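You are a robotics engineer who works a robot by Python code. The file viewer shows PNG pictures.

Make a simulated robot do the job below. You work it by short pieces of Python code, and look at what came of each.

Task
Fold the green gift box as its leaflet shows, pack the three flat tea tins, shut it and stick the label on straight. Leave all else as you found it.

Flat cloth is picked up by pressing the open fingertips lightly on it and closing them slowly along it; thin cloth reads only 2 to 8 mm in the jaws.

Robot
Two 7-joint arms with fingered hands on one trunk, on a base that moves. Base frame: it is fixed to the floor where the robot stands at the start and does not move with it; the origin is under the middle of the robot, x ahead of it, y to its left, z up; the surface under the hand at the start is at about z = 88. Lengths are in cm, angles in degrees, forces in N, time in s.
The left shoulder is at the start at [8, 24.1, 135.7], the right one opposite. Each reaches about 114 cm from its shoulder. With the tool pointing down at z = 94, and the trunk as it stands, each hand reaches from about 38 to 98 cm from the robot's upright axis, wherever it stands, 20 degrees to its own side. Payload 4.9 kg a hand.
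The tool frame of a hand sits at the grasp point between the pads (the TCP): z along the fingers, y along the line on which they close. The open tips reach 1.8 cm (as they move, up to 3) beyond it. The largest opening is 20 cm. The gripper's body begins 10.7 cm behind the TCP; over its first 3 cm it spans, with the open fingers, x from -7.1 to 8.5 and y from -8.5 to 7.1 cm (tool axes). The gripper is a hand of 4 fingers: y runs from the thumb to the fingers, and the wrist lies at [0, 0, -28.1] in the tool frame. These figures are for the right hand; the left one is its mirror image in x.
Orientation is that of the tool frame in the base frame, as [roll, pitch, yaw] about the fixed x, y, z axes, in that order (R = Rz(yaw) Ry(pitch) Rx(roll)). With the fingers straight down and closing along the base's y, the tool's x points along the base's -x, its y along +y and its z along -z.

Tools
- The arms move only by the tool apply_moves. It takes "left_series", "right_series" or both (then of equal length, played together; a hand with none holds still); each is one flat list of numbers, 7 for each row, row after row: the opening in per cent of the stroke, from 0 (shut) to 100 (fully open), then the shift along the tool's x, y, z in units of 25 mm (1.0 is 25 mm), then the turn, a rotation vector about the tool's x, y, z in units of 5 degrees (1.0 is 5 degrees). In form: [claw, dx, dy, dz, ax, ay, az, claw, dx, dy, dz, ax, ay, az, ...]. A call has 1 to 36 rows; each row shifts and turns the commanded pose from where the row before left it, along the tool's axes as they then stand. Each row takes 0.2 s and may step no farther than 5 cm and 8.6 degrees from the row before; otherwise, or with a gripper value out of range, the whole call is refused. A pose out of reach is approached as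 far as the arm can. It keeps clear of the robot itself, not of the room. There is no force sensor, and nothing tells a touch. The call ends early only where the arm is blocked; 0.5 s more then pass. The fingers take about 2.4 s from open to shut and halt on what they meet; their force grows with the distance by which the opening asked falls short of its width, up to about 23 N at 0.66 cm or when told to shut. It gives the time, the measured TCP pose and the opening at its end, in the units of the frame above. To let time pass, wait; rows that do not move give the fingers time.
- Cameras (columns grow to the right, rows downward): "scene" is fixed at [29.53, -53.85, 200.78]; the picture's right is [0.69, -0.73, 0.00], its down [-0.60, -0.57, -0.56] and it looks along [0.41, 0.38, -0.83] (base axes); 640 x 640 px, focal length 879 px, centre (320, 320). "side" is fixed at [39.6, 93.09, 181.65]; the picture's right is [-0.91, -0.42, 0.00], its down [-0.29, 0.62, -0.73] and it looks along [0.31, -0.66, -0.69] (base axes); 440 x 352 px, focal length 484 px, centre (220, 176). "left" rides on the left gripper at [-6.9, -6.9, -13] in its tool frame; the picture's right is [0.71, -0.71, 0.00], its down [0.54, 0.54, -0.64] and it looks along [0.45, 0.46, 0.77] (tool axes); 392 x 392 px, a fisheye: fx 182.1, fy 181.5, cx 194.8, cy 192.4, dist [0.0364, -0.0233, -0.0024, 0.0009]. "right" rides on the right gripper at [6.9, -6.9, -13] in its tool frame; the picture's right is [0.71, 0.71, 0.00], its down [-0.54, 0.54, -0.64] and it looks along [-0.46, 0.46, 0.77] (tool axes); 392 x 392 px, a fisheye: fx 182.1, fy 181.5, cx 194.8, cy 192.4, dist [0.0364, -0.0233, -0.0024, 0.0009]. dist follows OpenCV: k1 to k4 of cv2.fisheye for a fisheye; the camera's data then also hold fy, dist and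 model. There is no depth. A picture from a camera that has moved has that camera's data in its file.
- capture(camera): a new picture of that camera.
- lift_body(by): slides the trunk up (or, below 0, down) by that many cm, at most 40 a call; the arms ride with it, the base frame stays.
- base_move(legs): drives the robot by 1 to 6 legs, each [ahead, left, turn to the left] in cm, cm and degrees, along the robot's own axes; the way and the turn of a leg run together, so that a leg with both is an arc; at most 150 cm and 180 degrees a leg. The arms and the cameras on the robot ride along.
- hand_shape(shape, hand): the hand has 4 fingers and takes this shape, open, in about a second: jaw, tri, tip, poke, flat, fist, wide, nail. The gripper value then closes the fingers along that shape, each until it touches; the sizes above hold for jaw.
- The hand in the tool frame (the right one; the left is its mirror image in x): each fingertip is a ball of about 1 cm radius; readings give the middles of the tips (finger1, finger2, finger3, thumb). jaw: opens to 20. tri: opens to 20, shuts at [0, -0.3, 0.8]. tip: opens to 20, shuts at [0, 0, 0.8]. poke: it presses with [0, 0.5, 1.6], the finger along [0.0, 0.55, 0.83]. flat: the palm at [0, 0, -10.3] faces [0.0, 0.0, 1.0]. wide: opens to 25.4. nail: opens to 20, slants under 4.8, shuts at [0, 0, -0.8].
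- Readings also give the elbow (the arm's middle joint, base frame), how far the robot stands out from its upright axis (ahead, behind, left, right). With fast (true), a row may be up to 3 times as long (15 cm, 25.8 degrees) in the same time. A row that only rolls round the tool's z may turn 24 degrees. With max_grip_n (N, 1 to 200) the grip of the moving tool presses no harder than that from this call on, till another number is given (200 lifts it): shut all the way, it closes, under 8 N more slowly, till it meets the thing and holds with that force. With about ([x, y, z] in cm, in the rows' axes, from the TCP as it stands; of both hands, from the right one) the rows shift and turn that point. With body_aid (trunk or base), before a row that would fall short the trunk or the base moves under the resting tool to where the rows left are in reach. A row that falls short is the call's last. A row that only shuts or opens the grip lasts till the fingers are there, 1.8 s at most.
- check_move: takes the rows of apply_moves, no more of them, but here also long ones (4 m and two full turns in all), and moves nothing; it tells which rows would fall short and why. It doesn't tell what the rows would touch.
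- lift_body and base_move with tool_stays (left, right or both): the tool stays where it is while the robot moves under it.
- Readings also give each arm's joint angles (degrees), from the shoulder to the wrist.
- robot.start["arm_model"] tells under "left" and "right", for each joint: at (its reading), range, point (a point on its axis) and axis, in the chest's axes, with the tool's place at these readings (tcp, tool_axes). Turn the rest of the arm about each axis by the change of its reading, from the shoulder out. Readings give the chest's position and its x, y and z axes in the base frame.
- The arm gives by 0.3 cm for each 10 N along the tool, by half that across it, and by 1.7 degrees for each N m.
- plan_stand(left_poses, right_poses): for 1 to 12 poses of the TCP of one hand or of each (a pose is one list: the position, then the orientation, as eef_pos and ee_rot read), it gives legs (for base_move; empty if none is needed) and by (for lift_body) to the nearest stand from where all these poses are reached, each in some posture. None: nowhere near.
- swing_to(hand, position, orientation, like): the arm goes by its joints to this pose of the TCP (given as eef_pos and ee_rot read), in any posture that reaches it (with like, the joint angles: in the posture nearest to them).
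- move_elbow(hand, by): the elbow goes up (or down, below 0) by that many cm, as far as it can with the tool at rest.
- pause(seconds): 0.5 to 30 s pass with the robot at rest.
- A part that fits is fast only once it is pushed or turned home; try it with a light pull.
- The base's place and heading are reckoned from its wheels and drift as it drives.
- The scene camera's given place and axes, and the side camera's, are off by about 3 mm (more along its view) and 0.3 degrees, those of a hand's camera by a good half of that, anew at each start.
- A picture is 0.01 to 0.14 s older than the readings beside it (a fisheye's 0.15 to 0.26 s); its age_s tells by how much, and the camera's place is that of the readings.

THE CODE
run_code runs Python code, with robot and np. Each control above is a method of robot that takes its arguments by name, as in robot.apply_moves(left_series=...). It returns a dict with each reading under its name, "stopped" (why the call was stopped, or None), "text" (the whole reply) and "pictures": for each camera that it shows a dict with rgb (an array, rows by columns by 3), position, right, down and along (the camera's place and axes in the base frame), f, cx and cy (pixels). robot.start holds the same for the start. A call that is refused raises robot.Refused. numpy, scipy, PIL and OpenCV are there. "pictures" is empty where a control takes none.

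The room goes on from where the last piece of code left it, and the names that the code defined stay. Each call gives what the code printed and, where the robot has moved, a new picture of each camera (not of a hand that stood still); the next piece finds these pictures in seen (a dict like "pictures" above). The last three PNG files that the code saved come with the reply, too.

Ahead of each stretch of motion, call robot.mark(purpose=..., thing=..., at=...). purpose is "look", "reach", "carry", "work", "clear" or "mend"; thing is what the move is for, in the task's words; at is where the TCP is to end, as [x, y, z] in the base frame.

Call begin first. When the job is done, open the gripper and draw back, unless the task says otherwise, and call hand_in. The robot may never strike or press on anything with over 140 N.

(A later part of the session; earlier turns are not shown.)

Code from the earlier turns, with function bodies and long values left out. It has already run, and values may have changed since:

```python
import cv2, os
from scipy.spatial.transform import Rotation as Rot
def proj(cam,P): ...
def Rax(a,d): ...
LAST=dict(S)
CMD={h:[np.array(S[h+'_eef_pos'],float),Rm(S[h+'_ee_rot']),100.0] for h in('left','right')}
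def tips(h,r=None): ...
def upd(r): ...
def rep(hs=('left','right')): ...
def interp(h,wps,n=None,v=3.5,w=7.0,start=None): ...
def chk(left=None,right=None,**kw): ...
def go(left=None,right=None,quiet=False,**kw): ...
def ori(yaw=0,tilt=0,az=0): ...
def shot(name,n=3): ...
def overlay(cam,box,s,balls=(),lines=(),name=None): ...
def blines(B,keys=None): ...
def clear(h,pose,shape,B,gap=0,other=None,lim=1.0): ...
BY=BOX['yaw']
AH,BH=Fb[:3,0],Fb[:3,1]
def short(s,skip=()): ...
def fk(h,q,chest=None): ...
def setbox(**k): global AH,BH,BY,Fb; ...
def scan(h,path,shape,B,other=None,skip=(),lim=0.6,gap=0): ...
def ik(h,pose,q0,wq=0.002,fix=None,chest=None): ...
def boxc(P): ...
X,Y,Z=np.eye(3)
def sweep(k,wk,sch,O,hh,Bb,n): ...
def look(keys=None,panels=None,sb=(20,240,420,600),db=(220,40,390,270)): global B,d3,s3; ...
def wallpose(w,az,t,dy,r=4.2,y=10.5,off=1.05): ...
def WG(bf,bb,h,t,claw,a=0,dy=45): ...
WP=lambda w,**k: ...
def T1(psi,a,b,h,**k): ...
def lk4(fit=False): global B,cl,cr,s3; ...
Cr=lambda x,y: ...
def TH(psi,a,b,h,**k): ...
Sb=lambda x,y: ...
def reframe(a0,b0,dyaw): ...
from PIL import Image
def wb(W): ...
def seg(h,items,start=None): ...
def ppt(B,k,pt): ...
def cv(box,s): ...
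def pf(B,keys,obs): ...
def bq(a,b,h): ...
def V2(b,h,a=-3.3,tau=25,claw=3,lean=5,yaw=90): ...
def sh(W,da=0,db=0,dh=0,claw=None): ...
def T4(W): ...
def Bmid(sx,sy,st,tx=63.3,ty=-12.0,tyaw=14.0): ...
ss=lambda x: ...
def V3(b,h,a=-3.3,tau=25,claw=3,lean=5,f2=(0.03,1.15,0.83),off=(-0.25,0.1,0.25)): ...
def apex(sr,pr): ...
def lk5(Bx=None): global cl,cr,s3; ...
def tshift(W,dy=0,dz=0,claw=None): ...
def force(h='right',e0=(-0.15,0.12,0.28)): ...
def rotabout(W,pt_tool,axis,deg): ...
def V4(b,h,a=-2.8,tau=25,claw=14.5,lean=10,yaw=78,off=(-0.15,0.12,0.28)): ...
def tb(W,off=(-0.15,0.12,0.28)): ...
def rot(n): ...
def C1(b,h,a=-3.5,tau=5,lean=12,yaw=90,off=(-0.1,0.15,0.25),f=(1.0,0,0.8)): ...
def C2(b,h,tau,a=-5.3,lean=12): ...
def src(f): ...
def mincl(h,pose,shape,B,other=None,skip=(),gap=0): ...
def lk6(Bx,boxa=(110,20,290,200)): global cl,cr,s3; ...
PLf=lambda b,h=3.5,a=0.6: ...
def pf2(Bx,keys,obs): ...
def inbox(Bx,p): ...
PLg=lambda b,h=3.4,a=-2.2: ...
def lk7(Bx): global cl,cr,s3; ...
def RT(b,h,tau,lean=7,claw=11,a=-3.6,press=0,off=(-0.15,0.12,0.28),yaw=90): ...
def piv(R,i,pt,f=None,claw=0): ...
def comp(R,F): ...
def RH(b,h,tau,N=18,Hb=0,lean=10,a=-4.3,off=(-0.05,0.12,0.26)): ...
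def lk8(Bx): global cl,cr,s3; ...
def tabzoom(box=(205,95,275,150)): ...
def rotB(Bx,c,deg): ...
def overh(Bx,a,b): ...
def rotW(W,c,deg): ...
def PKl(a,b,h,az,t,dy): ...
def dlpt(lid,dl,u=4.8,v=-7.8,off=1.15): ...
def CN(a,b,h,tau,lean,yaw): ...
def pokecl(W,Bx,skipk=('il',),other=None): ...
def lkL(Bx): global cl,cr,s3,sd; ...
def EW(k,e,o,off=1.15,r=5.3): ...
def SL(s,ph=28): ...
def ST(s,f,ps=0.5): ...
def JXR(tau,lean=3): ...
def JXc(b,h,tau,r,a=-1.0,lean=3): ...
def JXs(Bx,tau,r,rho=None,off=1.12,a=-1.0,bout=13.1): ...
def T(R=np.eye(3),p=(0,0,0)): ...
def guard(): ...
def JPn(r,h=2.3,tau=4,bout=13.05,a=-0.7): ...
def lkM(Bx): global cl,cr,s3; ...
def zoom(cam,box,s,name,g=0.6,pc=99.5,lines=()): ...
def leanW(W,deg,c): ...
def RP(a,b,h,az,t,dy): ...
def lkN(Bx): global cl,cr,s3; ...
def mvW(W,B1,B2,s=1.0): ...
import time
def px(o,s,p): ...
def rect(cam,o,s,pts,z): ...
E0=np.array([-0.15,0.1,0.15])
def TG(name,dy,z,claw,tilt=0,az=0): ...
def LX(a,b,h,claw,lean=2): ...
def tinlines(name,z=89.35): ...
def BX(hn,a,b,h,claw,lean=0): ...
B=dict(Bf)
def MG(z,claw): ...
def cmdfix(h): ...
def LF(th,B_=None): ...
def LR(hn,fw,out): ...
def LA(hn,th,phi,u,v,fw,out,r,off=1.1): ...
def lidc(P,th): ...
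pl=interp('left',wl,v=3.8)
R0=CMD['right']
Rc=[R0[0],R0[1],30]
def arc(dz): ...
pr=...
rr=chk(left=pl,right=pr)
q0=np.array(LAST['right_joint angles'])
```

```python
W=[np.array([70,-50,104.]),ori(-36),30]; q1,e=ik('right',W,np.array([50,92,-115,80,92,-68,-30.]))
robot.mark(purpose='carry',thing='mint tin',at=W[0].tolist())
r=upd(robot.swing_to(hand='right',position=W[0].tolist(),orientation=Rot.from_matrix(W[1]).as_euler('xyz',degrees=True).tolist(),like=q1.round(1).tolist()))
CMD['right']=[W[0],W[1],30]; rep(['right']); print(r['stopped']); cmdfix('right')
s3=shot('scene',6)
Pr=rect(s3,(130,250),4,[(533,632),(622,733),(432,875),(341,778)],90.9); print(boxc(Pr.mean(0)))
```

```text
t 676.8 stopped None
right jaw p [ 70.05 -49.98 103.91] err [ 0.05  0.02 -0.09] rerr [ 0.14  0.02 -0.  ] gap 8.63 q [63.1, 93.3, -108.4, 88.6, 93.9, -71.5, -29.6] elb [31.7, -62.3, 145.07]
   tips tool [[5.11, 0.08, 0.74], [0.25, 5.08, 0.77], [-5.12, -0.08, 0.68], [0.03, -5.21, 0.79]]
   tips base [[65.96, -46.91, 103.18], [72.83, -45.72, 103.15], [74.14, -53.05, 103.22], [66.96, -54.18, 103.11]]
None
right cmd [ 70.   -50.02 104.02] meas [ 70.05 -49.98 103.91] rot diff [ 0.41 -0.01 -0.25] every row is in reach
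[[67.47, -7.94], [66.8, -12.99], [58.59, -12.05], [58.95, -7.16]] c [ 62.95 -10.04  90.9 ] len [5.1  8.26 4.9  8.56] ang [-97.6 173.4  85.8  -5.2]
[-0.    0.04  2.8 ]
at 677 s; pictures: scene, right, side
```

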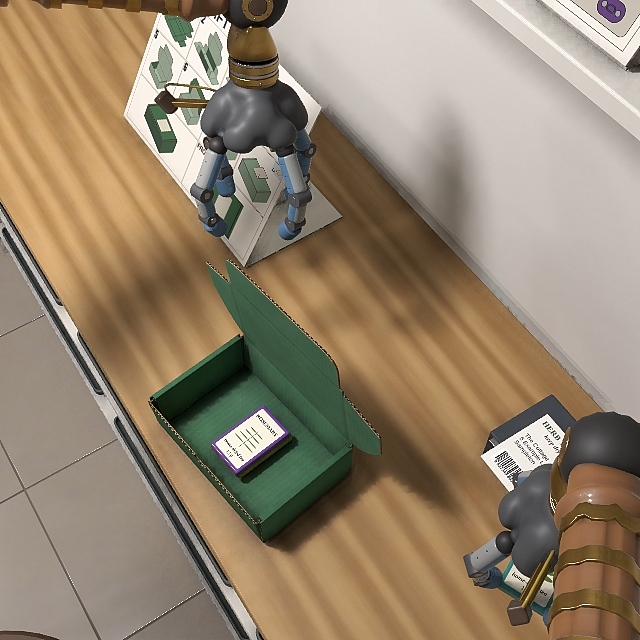

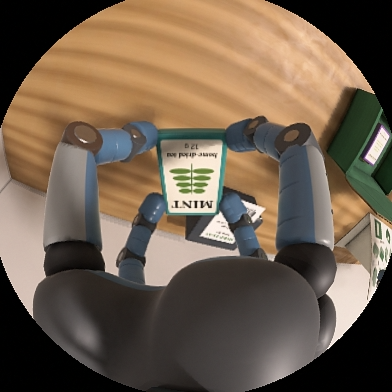

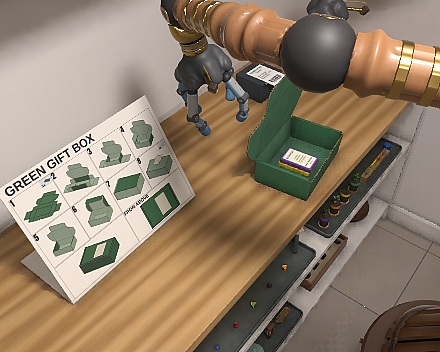

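```python
g=30
wps=[[np.array([60,-36,103.]),ori(-43),g],BX('right',-3.0,-12,12.8,g,2),BX('right',-1.1,-1.0,10.8,g,2),BX('right',-0.5,-0.05,7,g,1),BX('right',-0.35,-0.05,3.72,g,0.3)]
pr=interp('right',wps,v=3.2); print(len(pr),pr[-1][0])
scan('right',pr,'jaw',B,lim=0.9,gap=8.3,skip=('table','body'))
rr=chk(right=pr)
if 'every row' in rr['text']:
    robot.mark(purpose='carry',thing='mint tin',at=pr[-1][0].round(1).tolist())
    r=go(right=pr,max_grip_n=10)
    cr=shot('right',6); zoom(cr,(90,60,320,270),4,'c.png',g=0.8)
    sd=shot('side',6); zoom(sd,(250,100,350,205),9,'b.png',g=0.8)
```

```text
19 [ 62.74 -10.2   92.62]
every row is in reach
right fingertips at the last pose, as now bent (base frame): [[59.6, -6.2, 91.9], [66.6, -6.8, 91.9], [65.9, -14.2, 91.9], [58.8, -13.5, 91.8]]
t 681.1 stopped None
right jaw p [ 62.76 -10.06  92.94] err [0.02 0.14 0.32] rerr [ 0.14  0.   -0.1 ] gap 8.66 q [33.9, 82.6, -112.7, 102.7, 76.6, -69.5, 33.2] elb [47.05, -45.49, 136.13]
   tips tool [[5.11, 0.08, 0.74], [0.25, 5.08, 0.77], [-5.12, -0.08, 0.68], [0.03, -5.21, 0.79]]
   tips base [[59.58, -6.06, 92.19], [66.52, -6.63, 92.2], [65.96, -14.06, 92.27], [58.72, -13.35, 92.12]]
at 681 s; pictures: scene, right, side, c.png, b.png
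```

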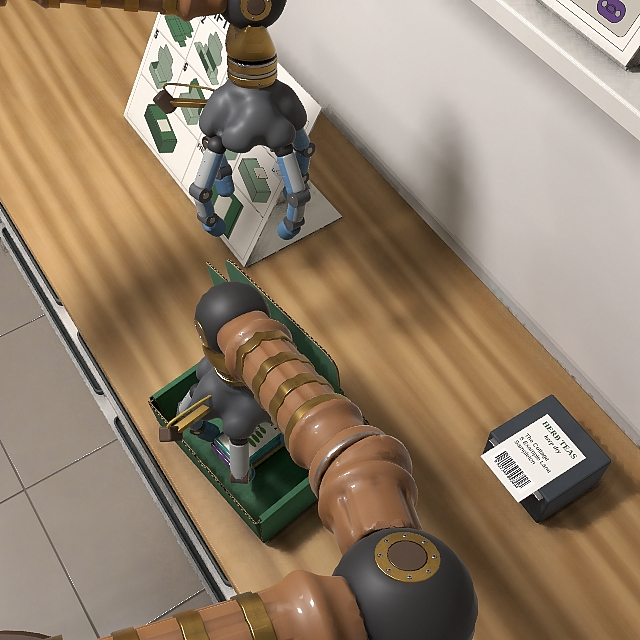

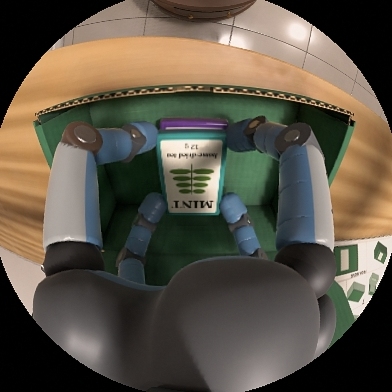

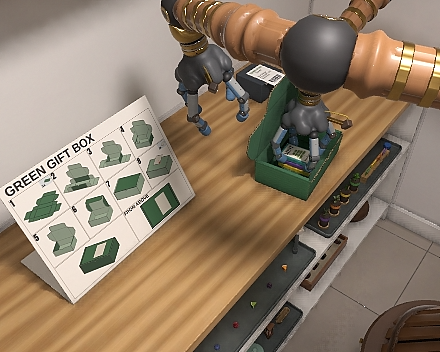

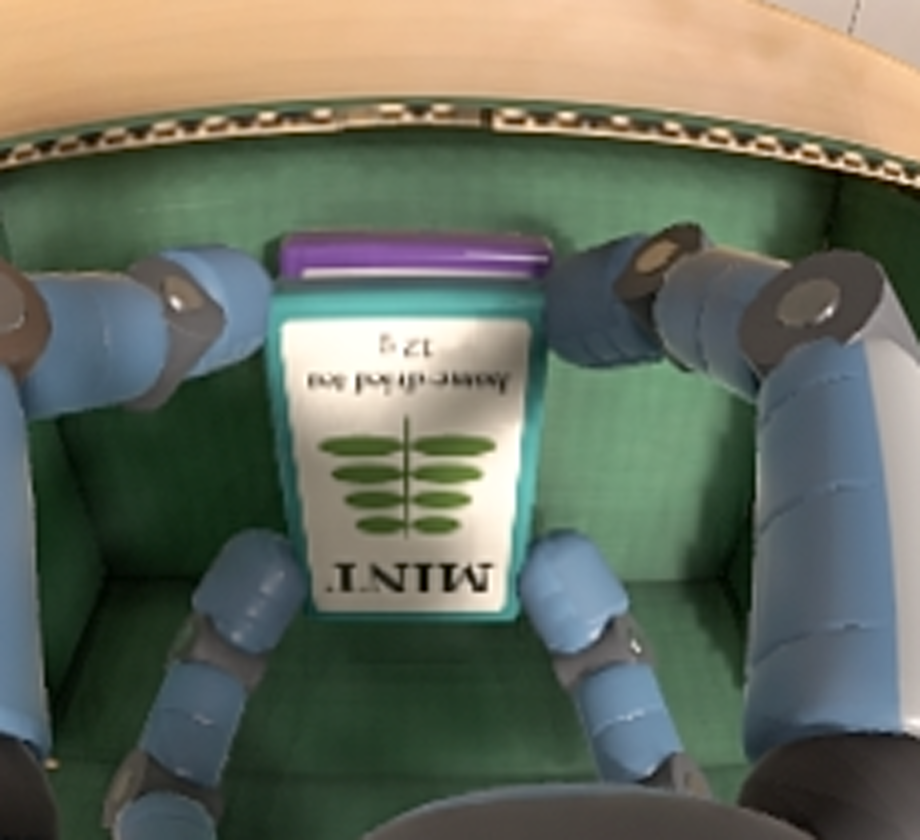

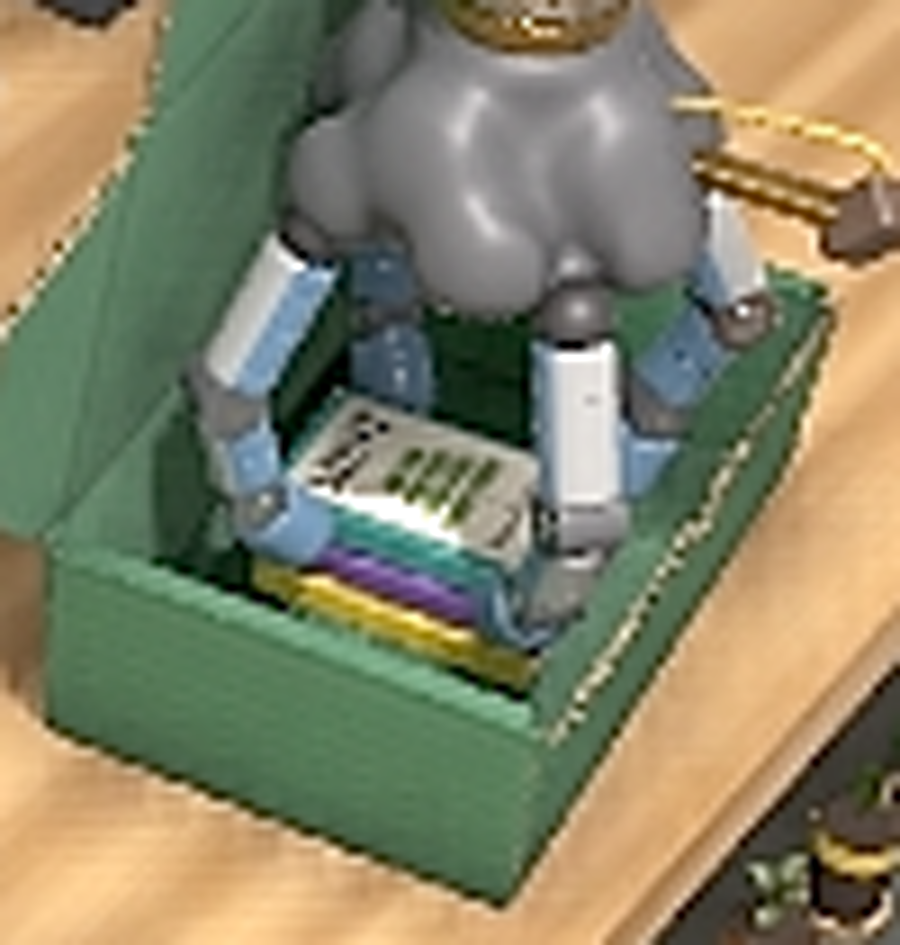

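```python
B.update(x=63.05,y=-10.05,yaw=-5.3); setbox(x=B['x'],y=B['y'],yaw=B['yaw'])
def tuckpt(th,tau,u=6.73,off=0,b=0):
    Hh,ev,en=LF(th); t=np.radians(tau); du=ev*np.cos(t)+en*np.sin(t); no=ev*np.sin(t)-en*np.cos(t)
    return Hh+15.07*ev+u*du+off*no+b*BH
def RX(P,lean,claw=0,zt=0.9):
    R=Rax(BH,-lean)@ori(BY-45); return [np.array(P)-R@np.array([0,0,zt]),R,claw]
Te=tuckpt(6.1,0); print(boxc(Te))
W0=CMD['right']; Wo=[W0[0],W0[1],48]
Wa=RX(Te+2.0*Z+0.7*AH-E0*np.array([1,1,0]),7)
wps=[BX('right',-0.6,0,7.5,48,1),BX('right',-1.8,0,12,44,3),BX('right',-3,0,20,15,5),BX('right',-1.5,0,28.5,0,6),RX(Te+3.2*Z-2.5*AH,7),Wa]
pr=seg('right',[(Wo,3)])+interp('right',wps,start=Wo,v=3.2); print(len(pr))
scan('right',pr,'jaw',B,lim=0.9,gap=None,skip=('table','body'),other=('left',CMD['left'],'jaw',10.4))
rr=chk(right=pr)
q=np.array(LAST['right_joint angles'])
for P in pr[::3]+[pr[-1]]:
    q,e=ik('right',P,q); print(q.round(0),round(e,2))
```

```text
[ 5.65  0.   29.01]
17
every row is in reach
right fingertips at the last pose, as now bent (base frame): [[66.3, -6.7, 118.8], [73.3, -7.3, 119.7], [72.7, -14.7, 119.7], [65.5, -14.1, 118.7]]
[  34.   82. -113.  102.   77.  -69.   32.] 0.0
[  34.   83. -112.  103.   77.  -70.   33.] 0.0
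[  36.   89. -108.  112.   79.  -73.   38.] 0.0
[  38.   95. -102.  117.   84.  -77.   40.] 0.0
[ 39. 100. -95. 116.  91. -81.  38.] 0.0
[ 37. 101. -93. 106.  93. -82.  30.] 0.0
[ 36. 100. -94. 104.  92. -82.  28.] 0.0
at 681 s; pictures: scene, side
```

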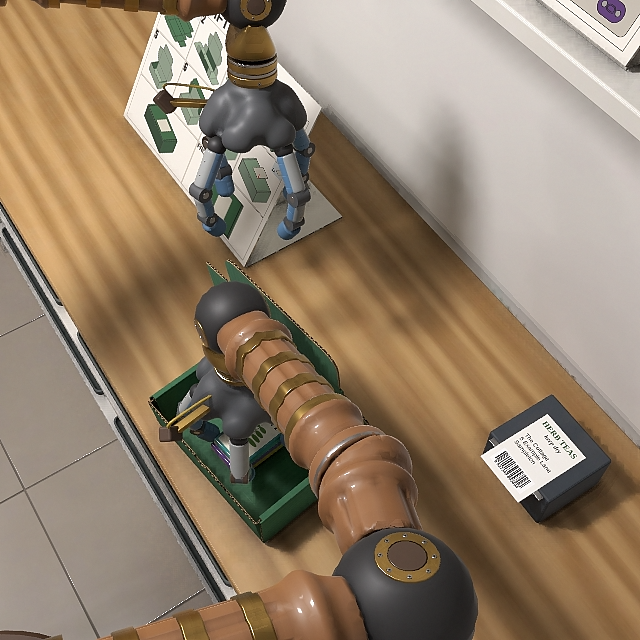

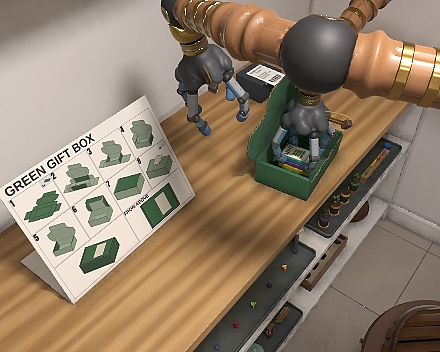

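```python
robot.mark(purpose='reach',thing="the lid's front tuck",at=Wa[0].round(1).tolist())
r=go(right=pr,max_grip_n=200)
time.sleep(0.3)
s3=shot('scene',8); sd=shot('side',8); cr=shot('right',8); cl=shot('left',8)
tp=tips('right'); print([boxc(p).round(2).tolist() for p in tp])
print(proj(s3,tp.mean(0)[None]),proj(sd,tp.mean(0)[None]),proj(cl,tp.mean(0)[None]))
def lkT(cam,P,half,s,name,lines=(),balls=(),g=0.7):
    u,v=np.round(proj(cam,np.array(P)[None])[0]).astype(int); Hh,Ww=cam['rgb'].shape[:2]
    box=(max(u-half,0),max(v-half,0),min(u+half,Ww),min(v+half,Hh))
    im=cam['rgb'].astype(float); m=np.percentile(im[box[1]:box[3],box[0]:box[2]],97); im=(np.clip(im/m,0,1)**g*255).astype(np.uint8)
    overlay(dict(cam,rgb=im),box,s,lines=lines,balls=balls,name=name); print(name,box)
lkT(sd,tp.mean(0),35,13,'a.png',blines(B,('tuck',)),tp); lkT(cl,tp.mean(0),45,10,'b.png',blines(B,('tuck',)),tp); lkT(cr,tp.mean(0),70,7,'c.png',blines(B,('tuck',)),tp)
```

```text
t 685.6 stopped None
right jaw p [ 69.31 -10.48 120.15] err [-0.1   0.25  0.15] rerr [-0.07  0.15 -0.1 ] gap 0.0 q [36.2, 100.8, -93.5, 105.2, 92.6, -82.0, 29.4] elb [45.77, -46.77, 151.99]
   tips tool [[1.32, 0.05, 1.09], [-0.03, 1.09, 1.09], [-1.23, -0.09, 1.12], [-0.01, -1.03, 0.91]]
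   tips base [[68.64, -9.45, 118.96], [70.29, -9.82, 119.16], [70.15, -11.5, 119.14], [68.64, -11.16, 119.16]]
[[5.51, 1.12, 30.86], [7.19, 0.9, 31.06], [7.21, -0.79, 31.04], [5.66, -0.59, 31.06]]
[[278.41 292.48]] [[287.26  64.44]] [[ 38.71 219.67]]
a.png (np.int64(252), np.int64(29), np.int64(322), np.int64(99))
b.png (0, np.int64(175), np.int64(84), np.int64(265))
c.png (np.int64(126), np.int64(108), np.int64(266), np.int64(248))
at 686 s; pictures: scene, right, side, a.png, b.png, c.png
```

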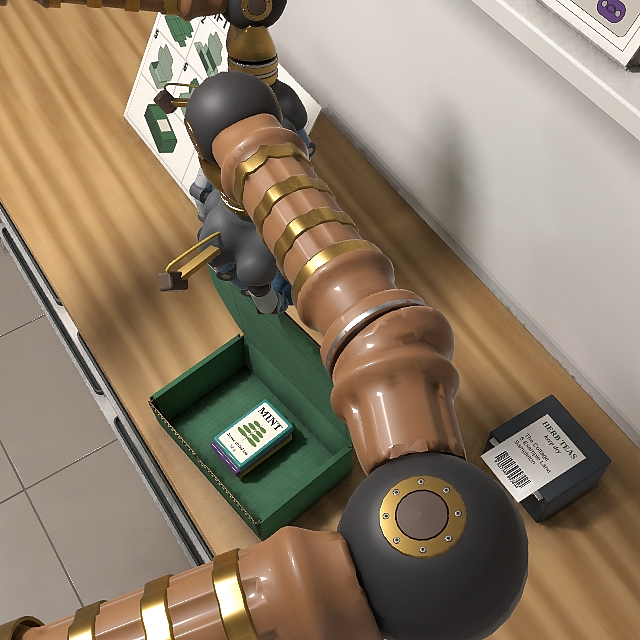

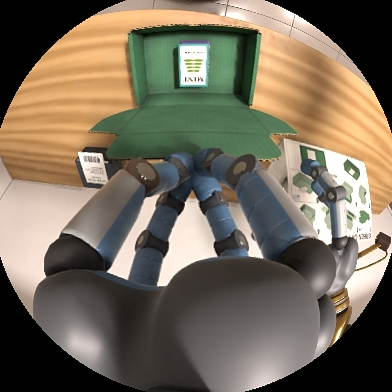

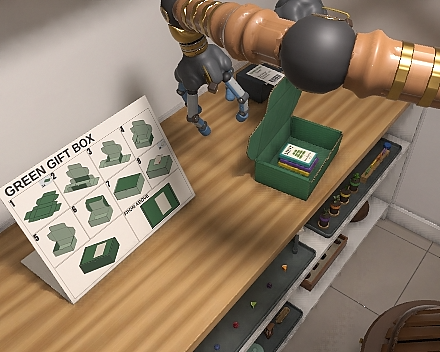

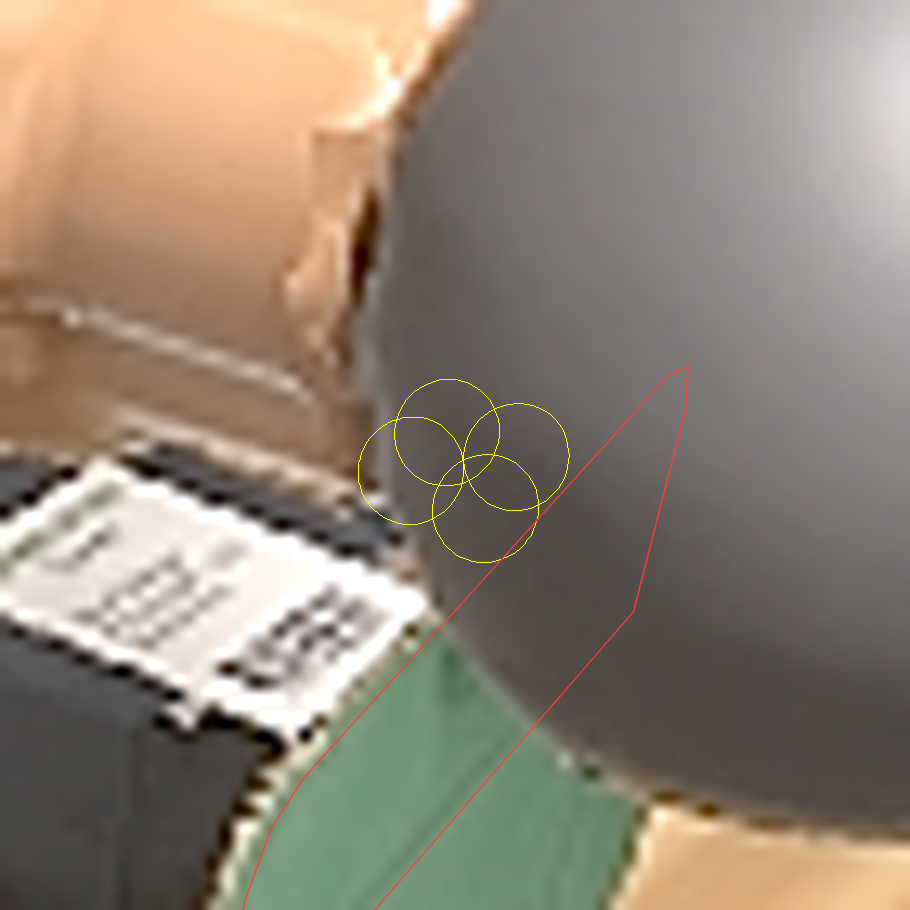

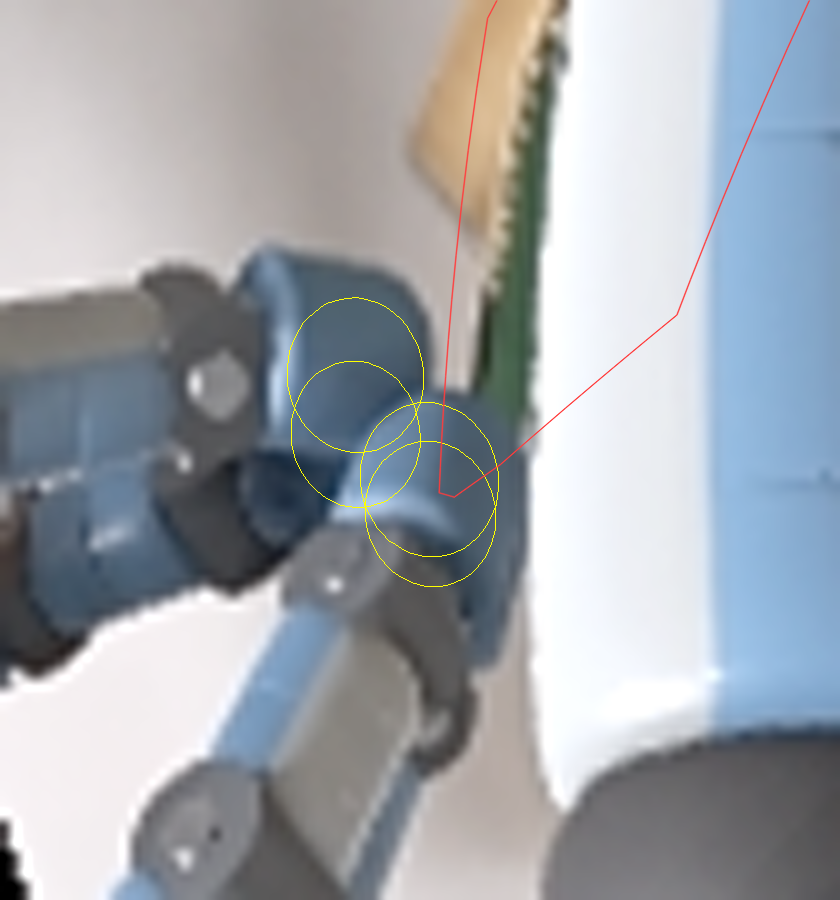

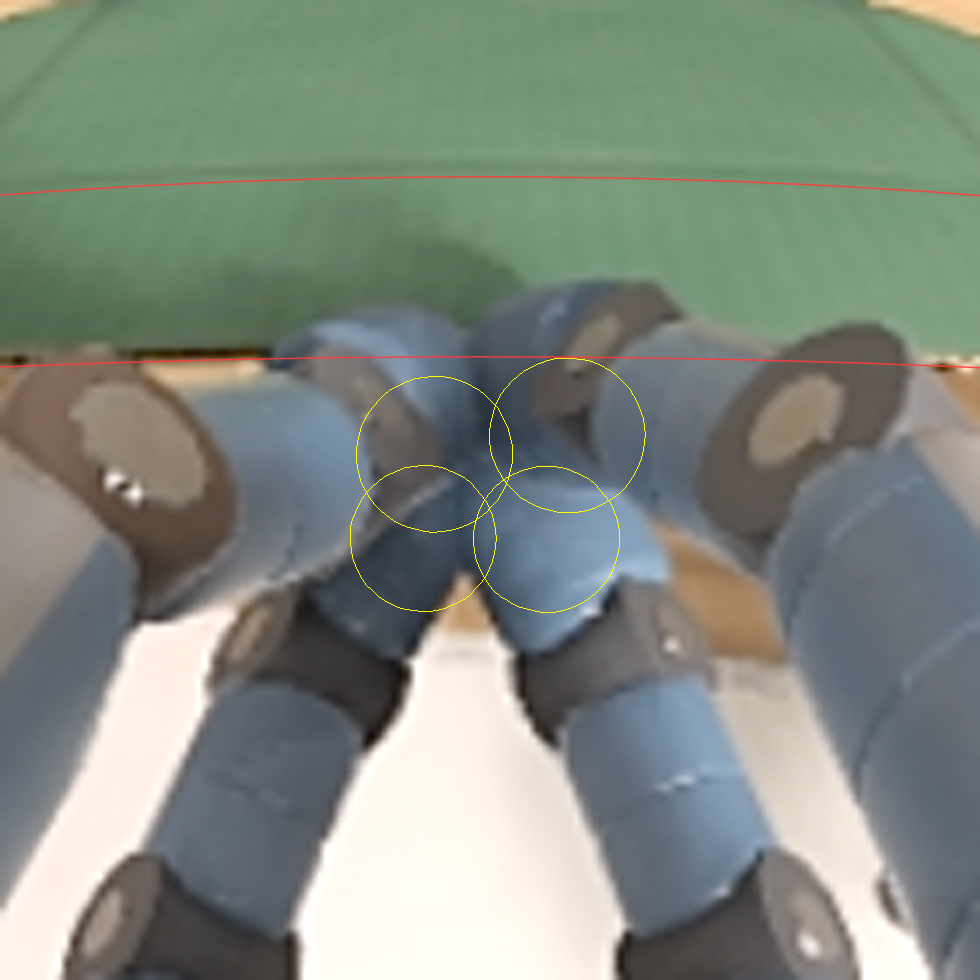

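```python
def view(cam,P,half,name,px_=900,lines=(),balls=(),g=0.7,up=None,pc=97):
    C=np.array(cam['position']); d=np.array(P)-C; dist=np.linalg.norm(d); d/=dist; up=Z if up is None else up
    rt=np.cross(d,up); rt/=np.linalg.norm(rt); dn=np.cross(d,rt)
    s=np.linspace(-half,half,px_); U,V=np.meshgrid(s,s); Q=np.array(P)+U[...,None]*rt+V[...,None]*dn
    uv=proj(cam,Q.reshape(-1,3)).reshape(px_,px_,2).astype(np.float32)
    im=cv2.remap(cam['rgb'],uv[...,0],uv[...,1],cv2.INTER_CUBIC).astype(float); m=np.percentile(im,pc); im=(np.clip(im/m,0,1)**g*255).astype(np.uint8)
    def pj(Q):
        D_=np.atleast_2d(Q)-C; z=D_@d; return (np.c_[D_@rt,D_@dn]*(dist/z)[:,None]/half+1)*(px_-1)/2,z
    for L in lines:
        L=np.array(L); w,_=pj(L); cv2.polylines(im,[np.round(w*16).astype(np.int32)],False,(255,60,60),1,cv2.LINE_AA,4)
    for b in balls:
        w,z=pj(b); cv2.circle(im,tuple(np.round(w[0]).astype(int).tolist()),int(1.0*dist/z[0]/half*px_/2),(255,255,0),1,cv2.LINE_AA)
    Image.fromarray(im).save(name); return lambda w:proj(cam,(np.array(P)+(w[0]*2/(px_-1)-1)*half*rt+(w[1]*2/(px_-1)-1)*half*dn)[None])[0]
vw=view(cl,tp.mean(0)-1*Z,7,'a.png',lines=blines(B,('tuck',)),balls=tp)
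print(boxc(cl['position']))
vw2=view(s3,tp.mean(0)-1*Z,7,'b.png',lines=blines(B,('tuck',)),balls=tp)
zoom(cr,(70,80,320,200),5,'c.png',lines=blines(B,('tuck','dl','dr')))
```

```text
[12.22 26.56 36.89]
at 686 s; pictures: a.png, b.png, c.png
```

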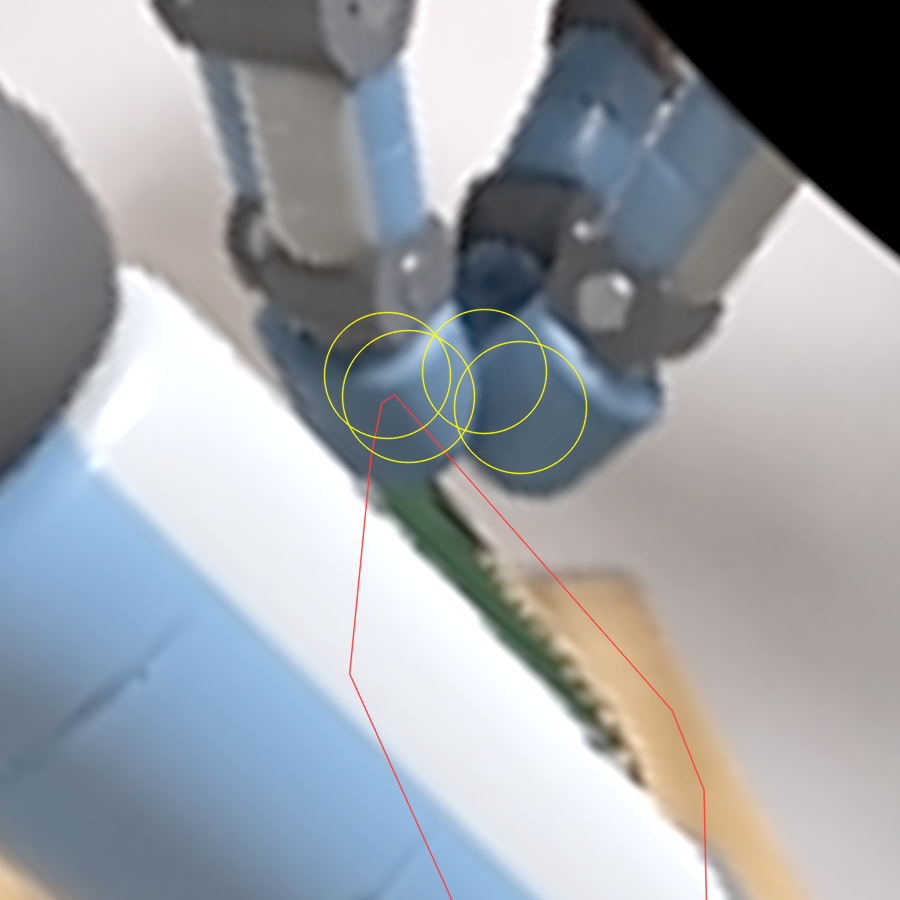

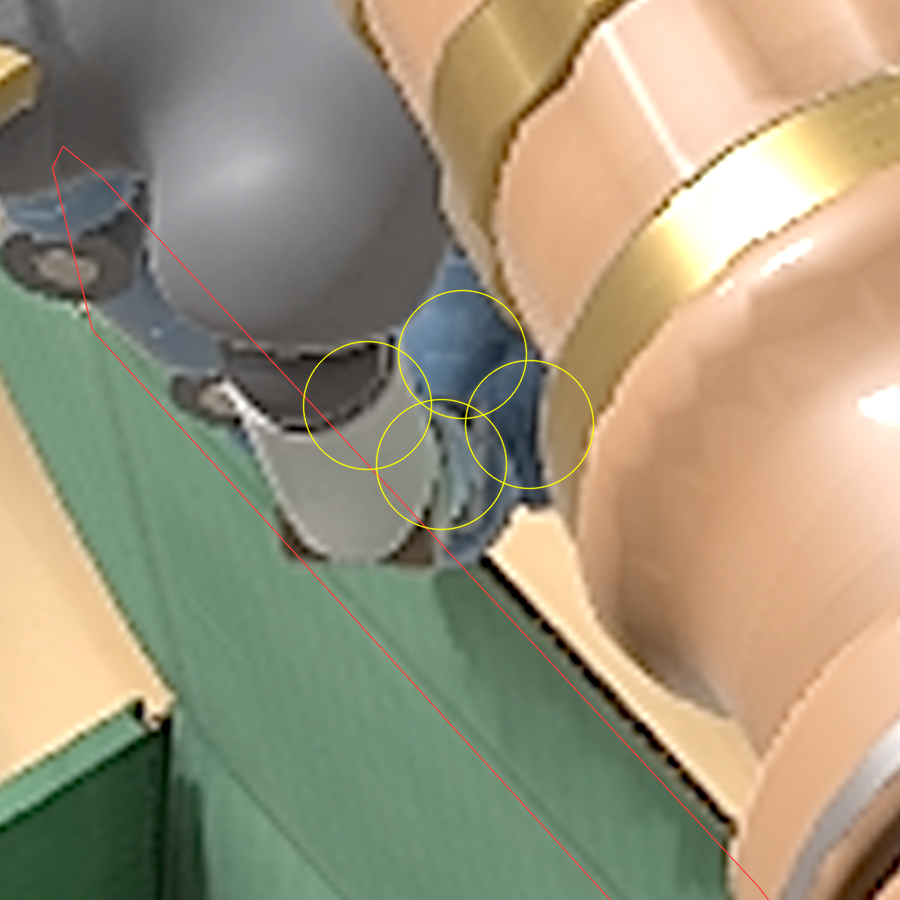

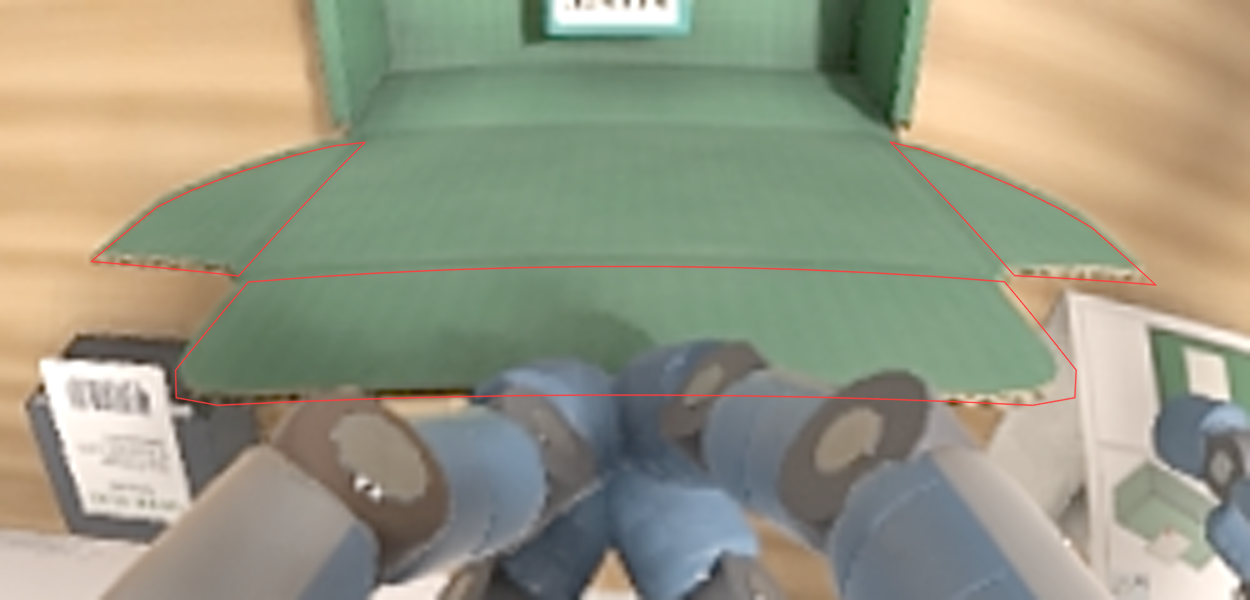

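```python
off=tp.mean(0)-CMD['right'][0]; offt=CMD['right'][1].T@off; print(offt)
def RG(a,h,lean,b=0.15):
    R=Rax(BH,-lean)@ori(BY-45); return [bq(a,b,h)-R@offt,R,0]
pr=seg('right',[(RG(6.1,30.25,7),1),(RG(5.95,29.85,7),1),(RG(5.2,29.55,7),2),(RG(4.2,28.9,8),2)])
robot.mark(purpose='work',thing="the lid's front tuck: crease it",at=pr[-1][0].round(1).tolist())
r=go(right=pr)
s3=shot('scene',6); sd=shot('side',6); cr=shot('right',6); cl=shot('left',6); tp=tips('right'); print([boxc(p).round(2).tolist() for p in tp])
Bx=dict(B,lid=3,tuck=30)
vw=view(cl,tp.mean(0)-3*Z,9,'a.png',lines=blines(Bx,('tuck',)),balls=tp)
zoom(sd,(235,50,345,205),6,'b.png',lines=blines(Bx,('tuck','dl','lid','sl')))
zoom(cr,(70,20,320,220),5,'c.png',lines=blines(Bx,('tuck','dl','dr')))
```

```text
[0.26 0.09 0.89]
t 687.6 stopped None
right jaw p [ 67.04 -10.3  118.27] err [-0.17  0.23  0.37] rerr [ 0.12 -0.07 -0.01] gap 0.0 q [37.3, 100.0, -94.8, 109.9, 89.7, -80.2, 33.2] elb [45.67, -47.7, 151.52]
   tips tool [[1.12, 0.03, 0.91], [0.06, 0.68, 1.02], [-1.11, 0.02, 1.02], [0.0, -0.87, 0.91]]
   tips base [[66.48, -9.43, 117.26], [67.66, -9.83, 117.32], [67.9, -11.15, 117.37], [66.5, -10.87, 117.28]]
[[3.36, 0.94, 29.16], [4.57, 0.64, 29.22], [4.93, -0.65, 29.27], [3.51, -0.49, 29.18]]
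at 688 s; pictures: scene, right, side, a.png, b.png, c.png
```

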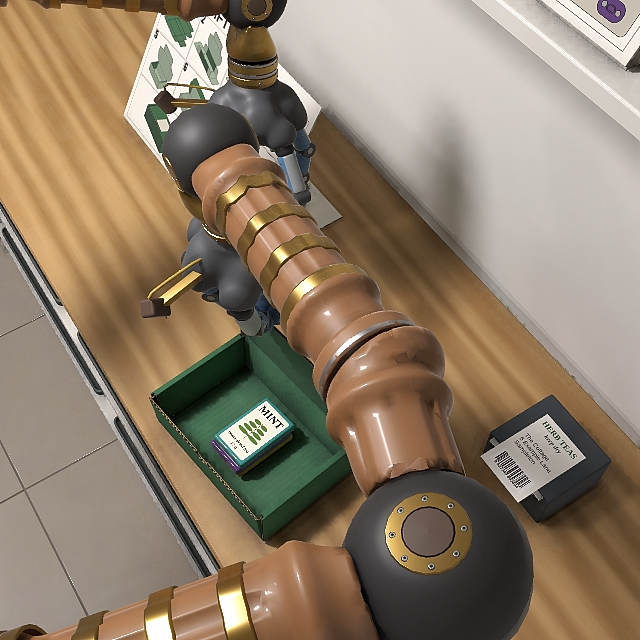

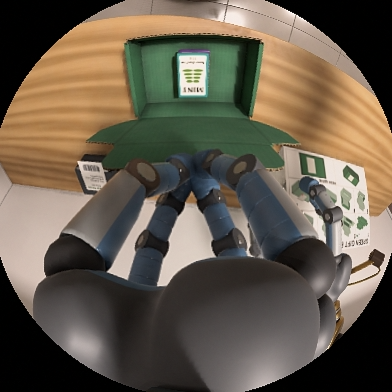

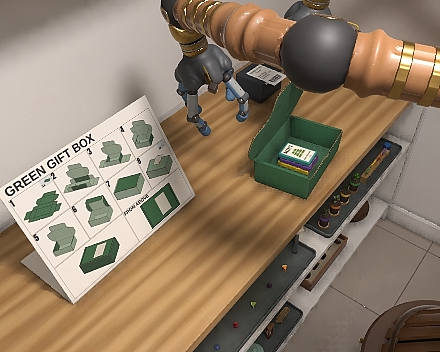

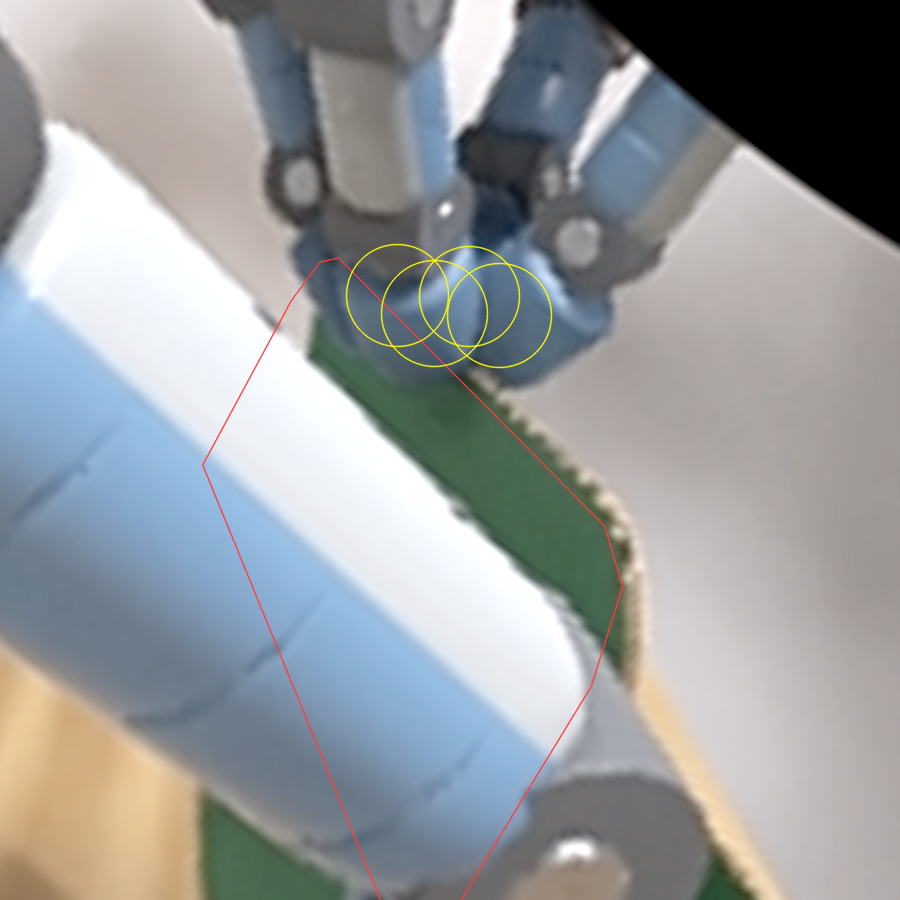

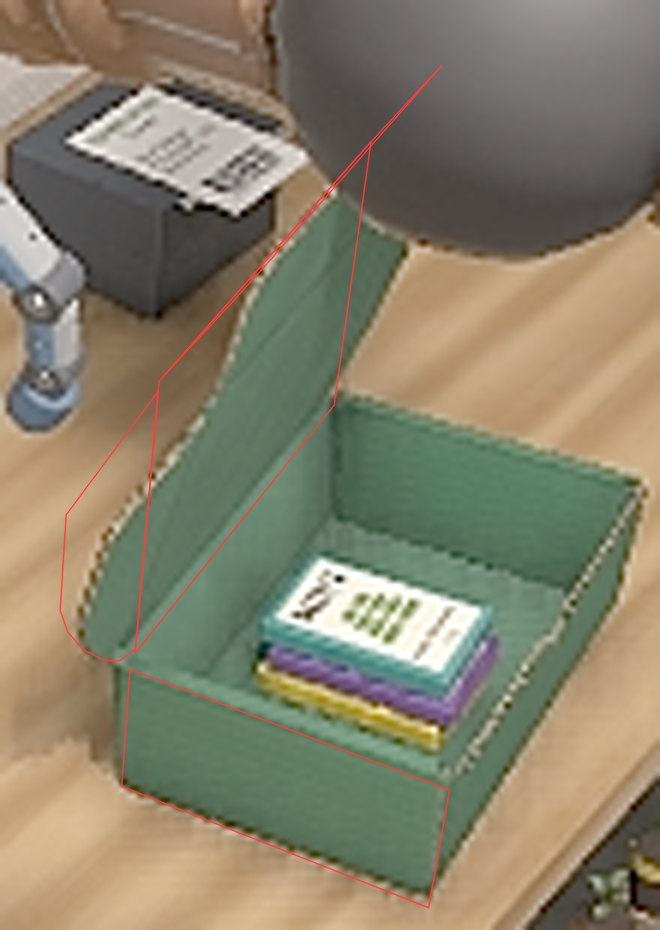

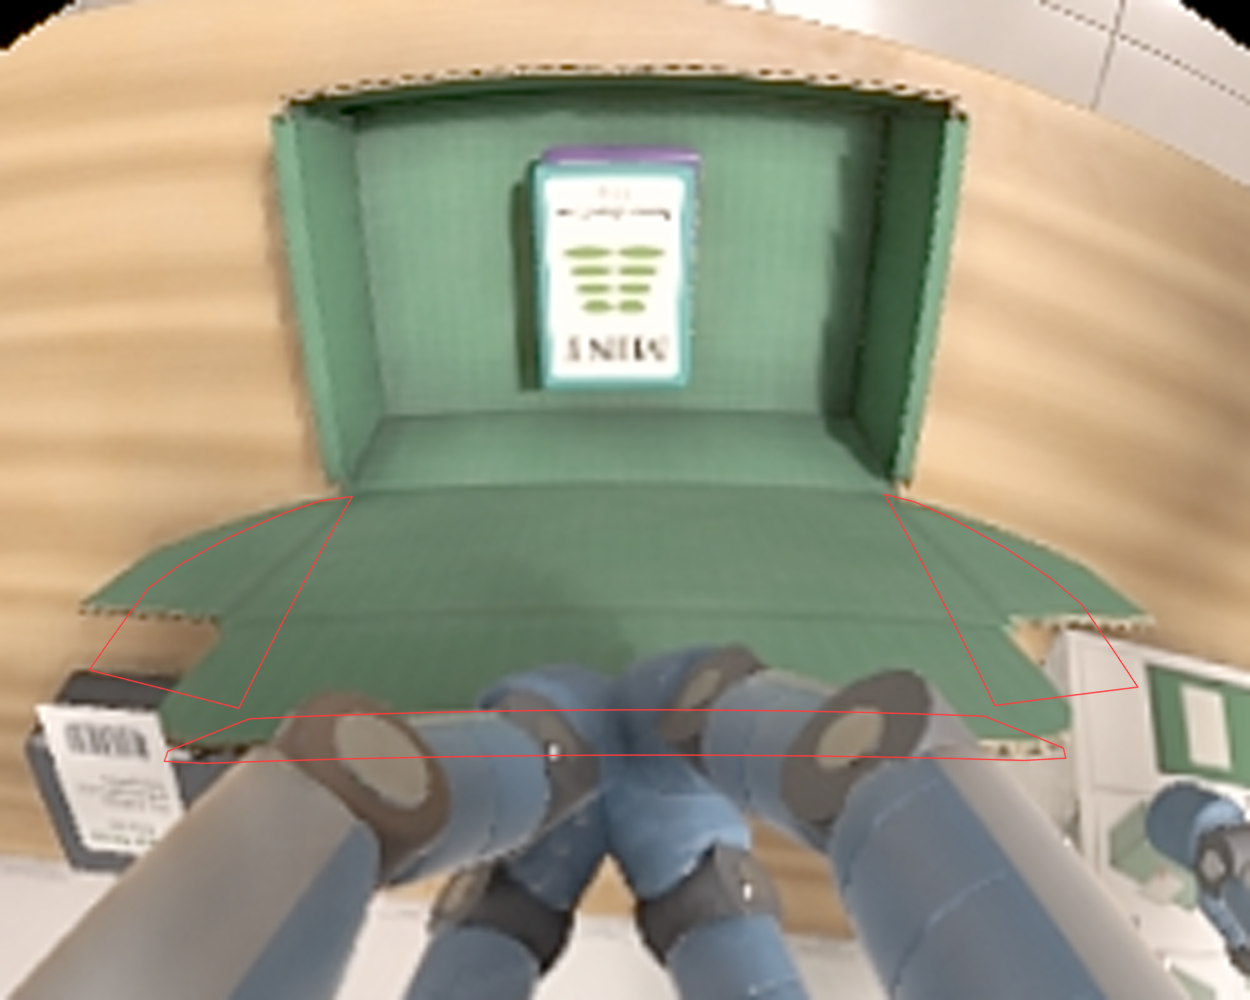

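```python
o=(70,20); o2=(235,50)
obs=[(cr,'dr',(6.4,12.05),None,px(o,5,(80,608))),(cr,'dr',(0,14.55),None,px(o,5,(218,620))),(cr,'dl',(0,-14.55),None,px(o,5,(1012,620))),(cr,'dl',(6.4,-12.05),None,px(o,5,(1155,622))),
(cr,'tuck',(6.73,8.5),'R',px(o,5,(200,747))),(cr,'tuck',(6.73,8.5),'L',px(o,5,(1030,747))),(cr,'back',(7.33,11.55),'R',px(o,5,(340,490))),(cr,'back',(7.33,11.55),'L',px(o,5,(898,488))),
(cr,'front',(7.35,11.55),'R',px(o,5,(288,103))),(cr,'front',(7.35,11.55),'L',px(o,5,(957,103))),(cr,'base',(7.68,-11.05),None,px(o,5,(387,418))),(cr,'base',(7.68,11.05),None,px(o,5,(850,415))),
(sd,'dl',(0,-14.55),None,px(o2,6,(218,398))),(sd,'base',(-7.74,11.9),None,px(o2,6,(428,897))),(sd,'base',(7.74,11.9),None,px(o2,6,(113,780))),(sd,'front',(7.35,11.55),'L',px(o2,6,(447,775))),(sd,'front',(7.35,11.55),'R',px(o2,6,(643,490))),(sd,'tuck',(6.73,8.5),'L',px(o2,6,(258,278)))]
Bx=pf2(dict(B,lid=12,tuck=0),['x','y','yaw','lid','tuck','back','front','dl','dr'],obs)
print(force('right',(-0.1,0.25,0.15)))
zoom(sd,(235,50,345,205),6,'b.png',lines=blines(Bx,('tuck','dl','lid','sl')))
zoom(cr,(70,20,320,220),5,'c.png',lines=blines(Bx,('tuck','dl','dr','back')))
zoom(s3,(140,290,360,550),4,'a.png',lines=blines(B,('front','pl','sr')))
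```

```text
{'x': 62.89, 'y': -9.97, 'yaw': -5.75, 'lid': 16.06, 'tuck': -0.38, 'back': 85.89, 'front': 89.23, 'dl': -4.41, 'dr': -0.91} [[-2.1, 0.2], [-0.4, -0.1], [0.8, 0.3], [1.2, 0.3], [-2.9, 0.2], [2.5, 0.6], [-0.9, 0.9], [0.3, 1.7], [-1.6, 0.8], [0.4, 1.2], [-0.7, 0.4], [0.6, 1.3], [-0.6, 3.2], [0.2, 2.2], [1.4, 1.1], [1.3, 2.0], [0.5, 1.5], [4.7, -3.8]]
[ 4.  2. -7.]
at 688 s; pictures: b.png, c.png, a.png
```

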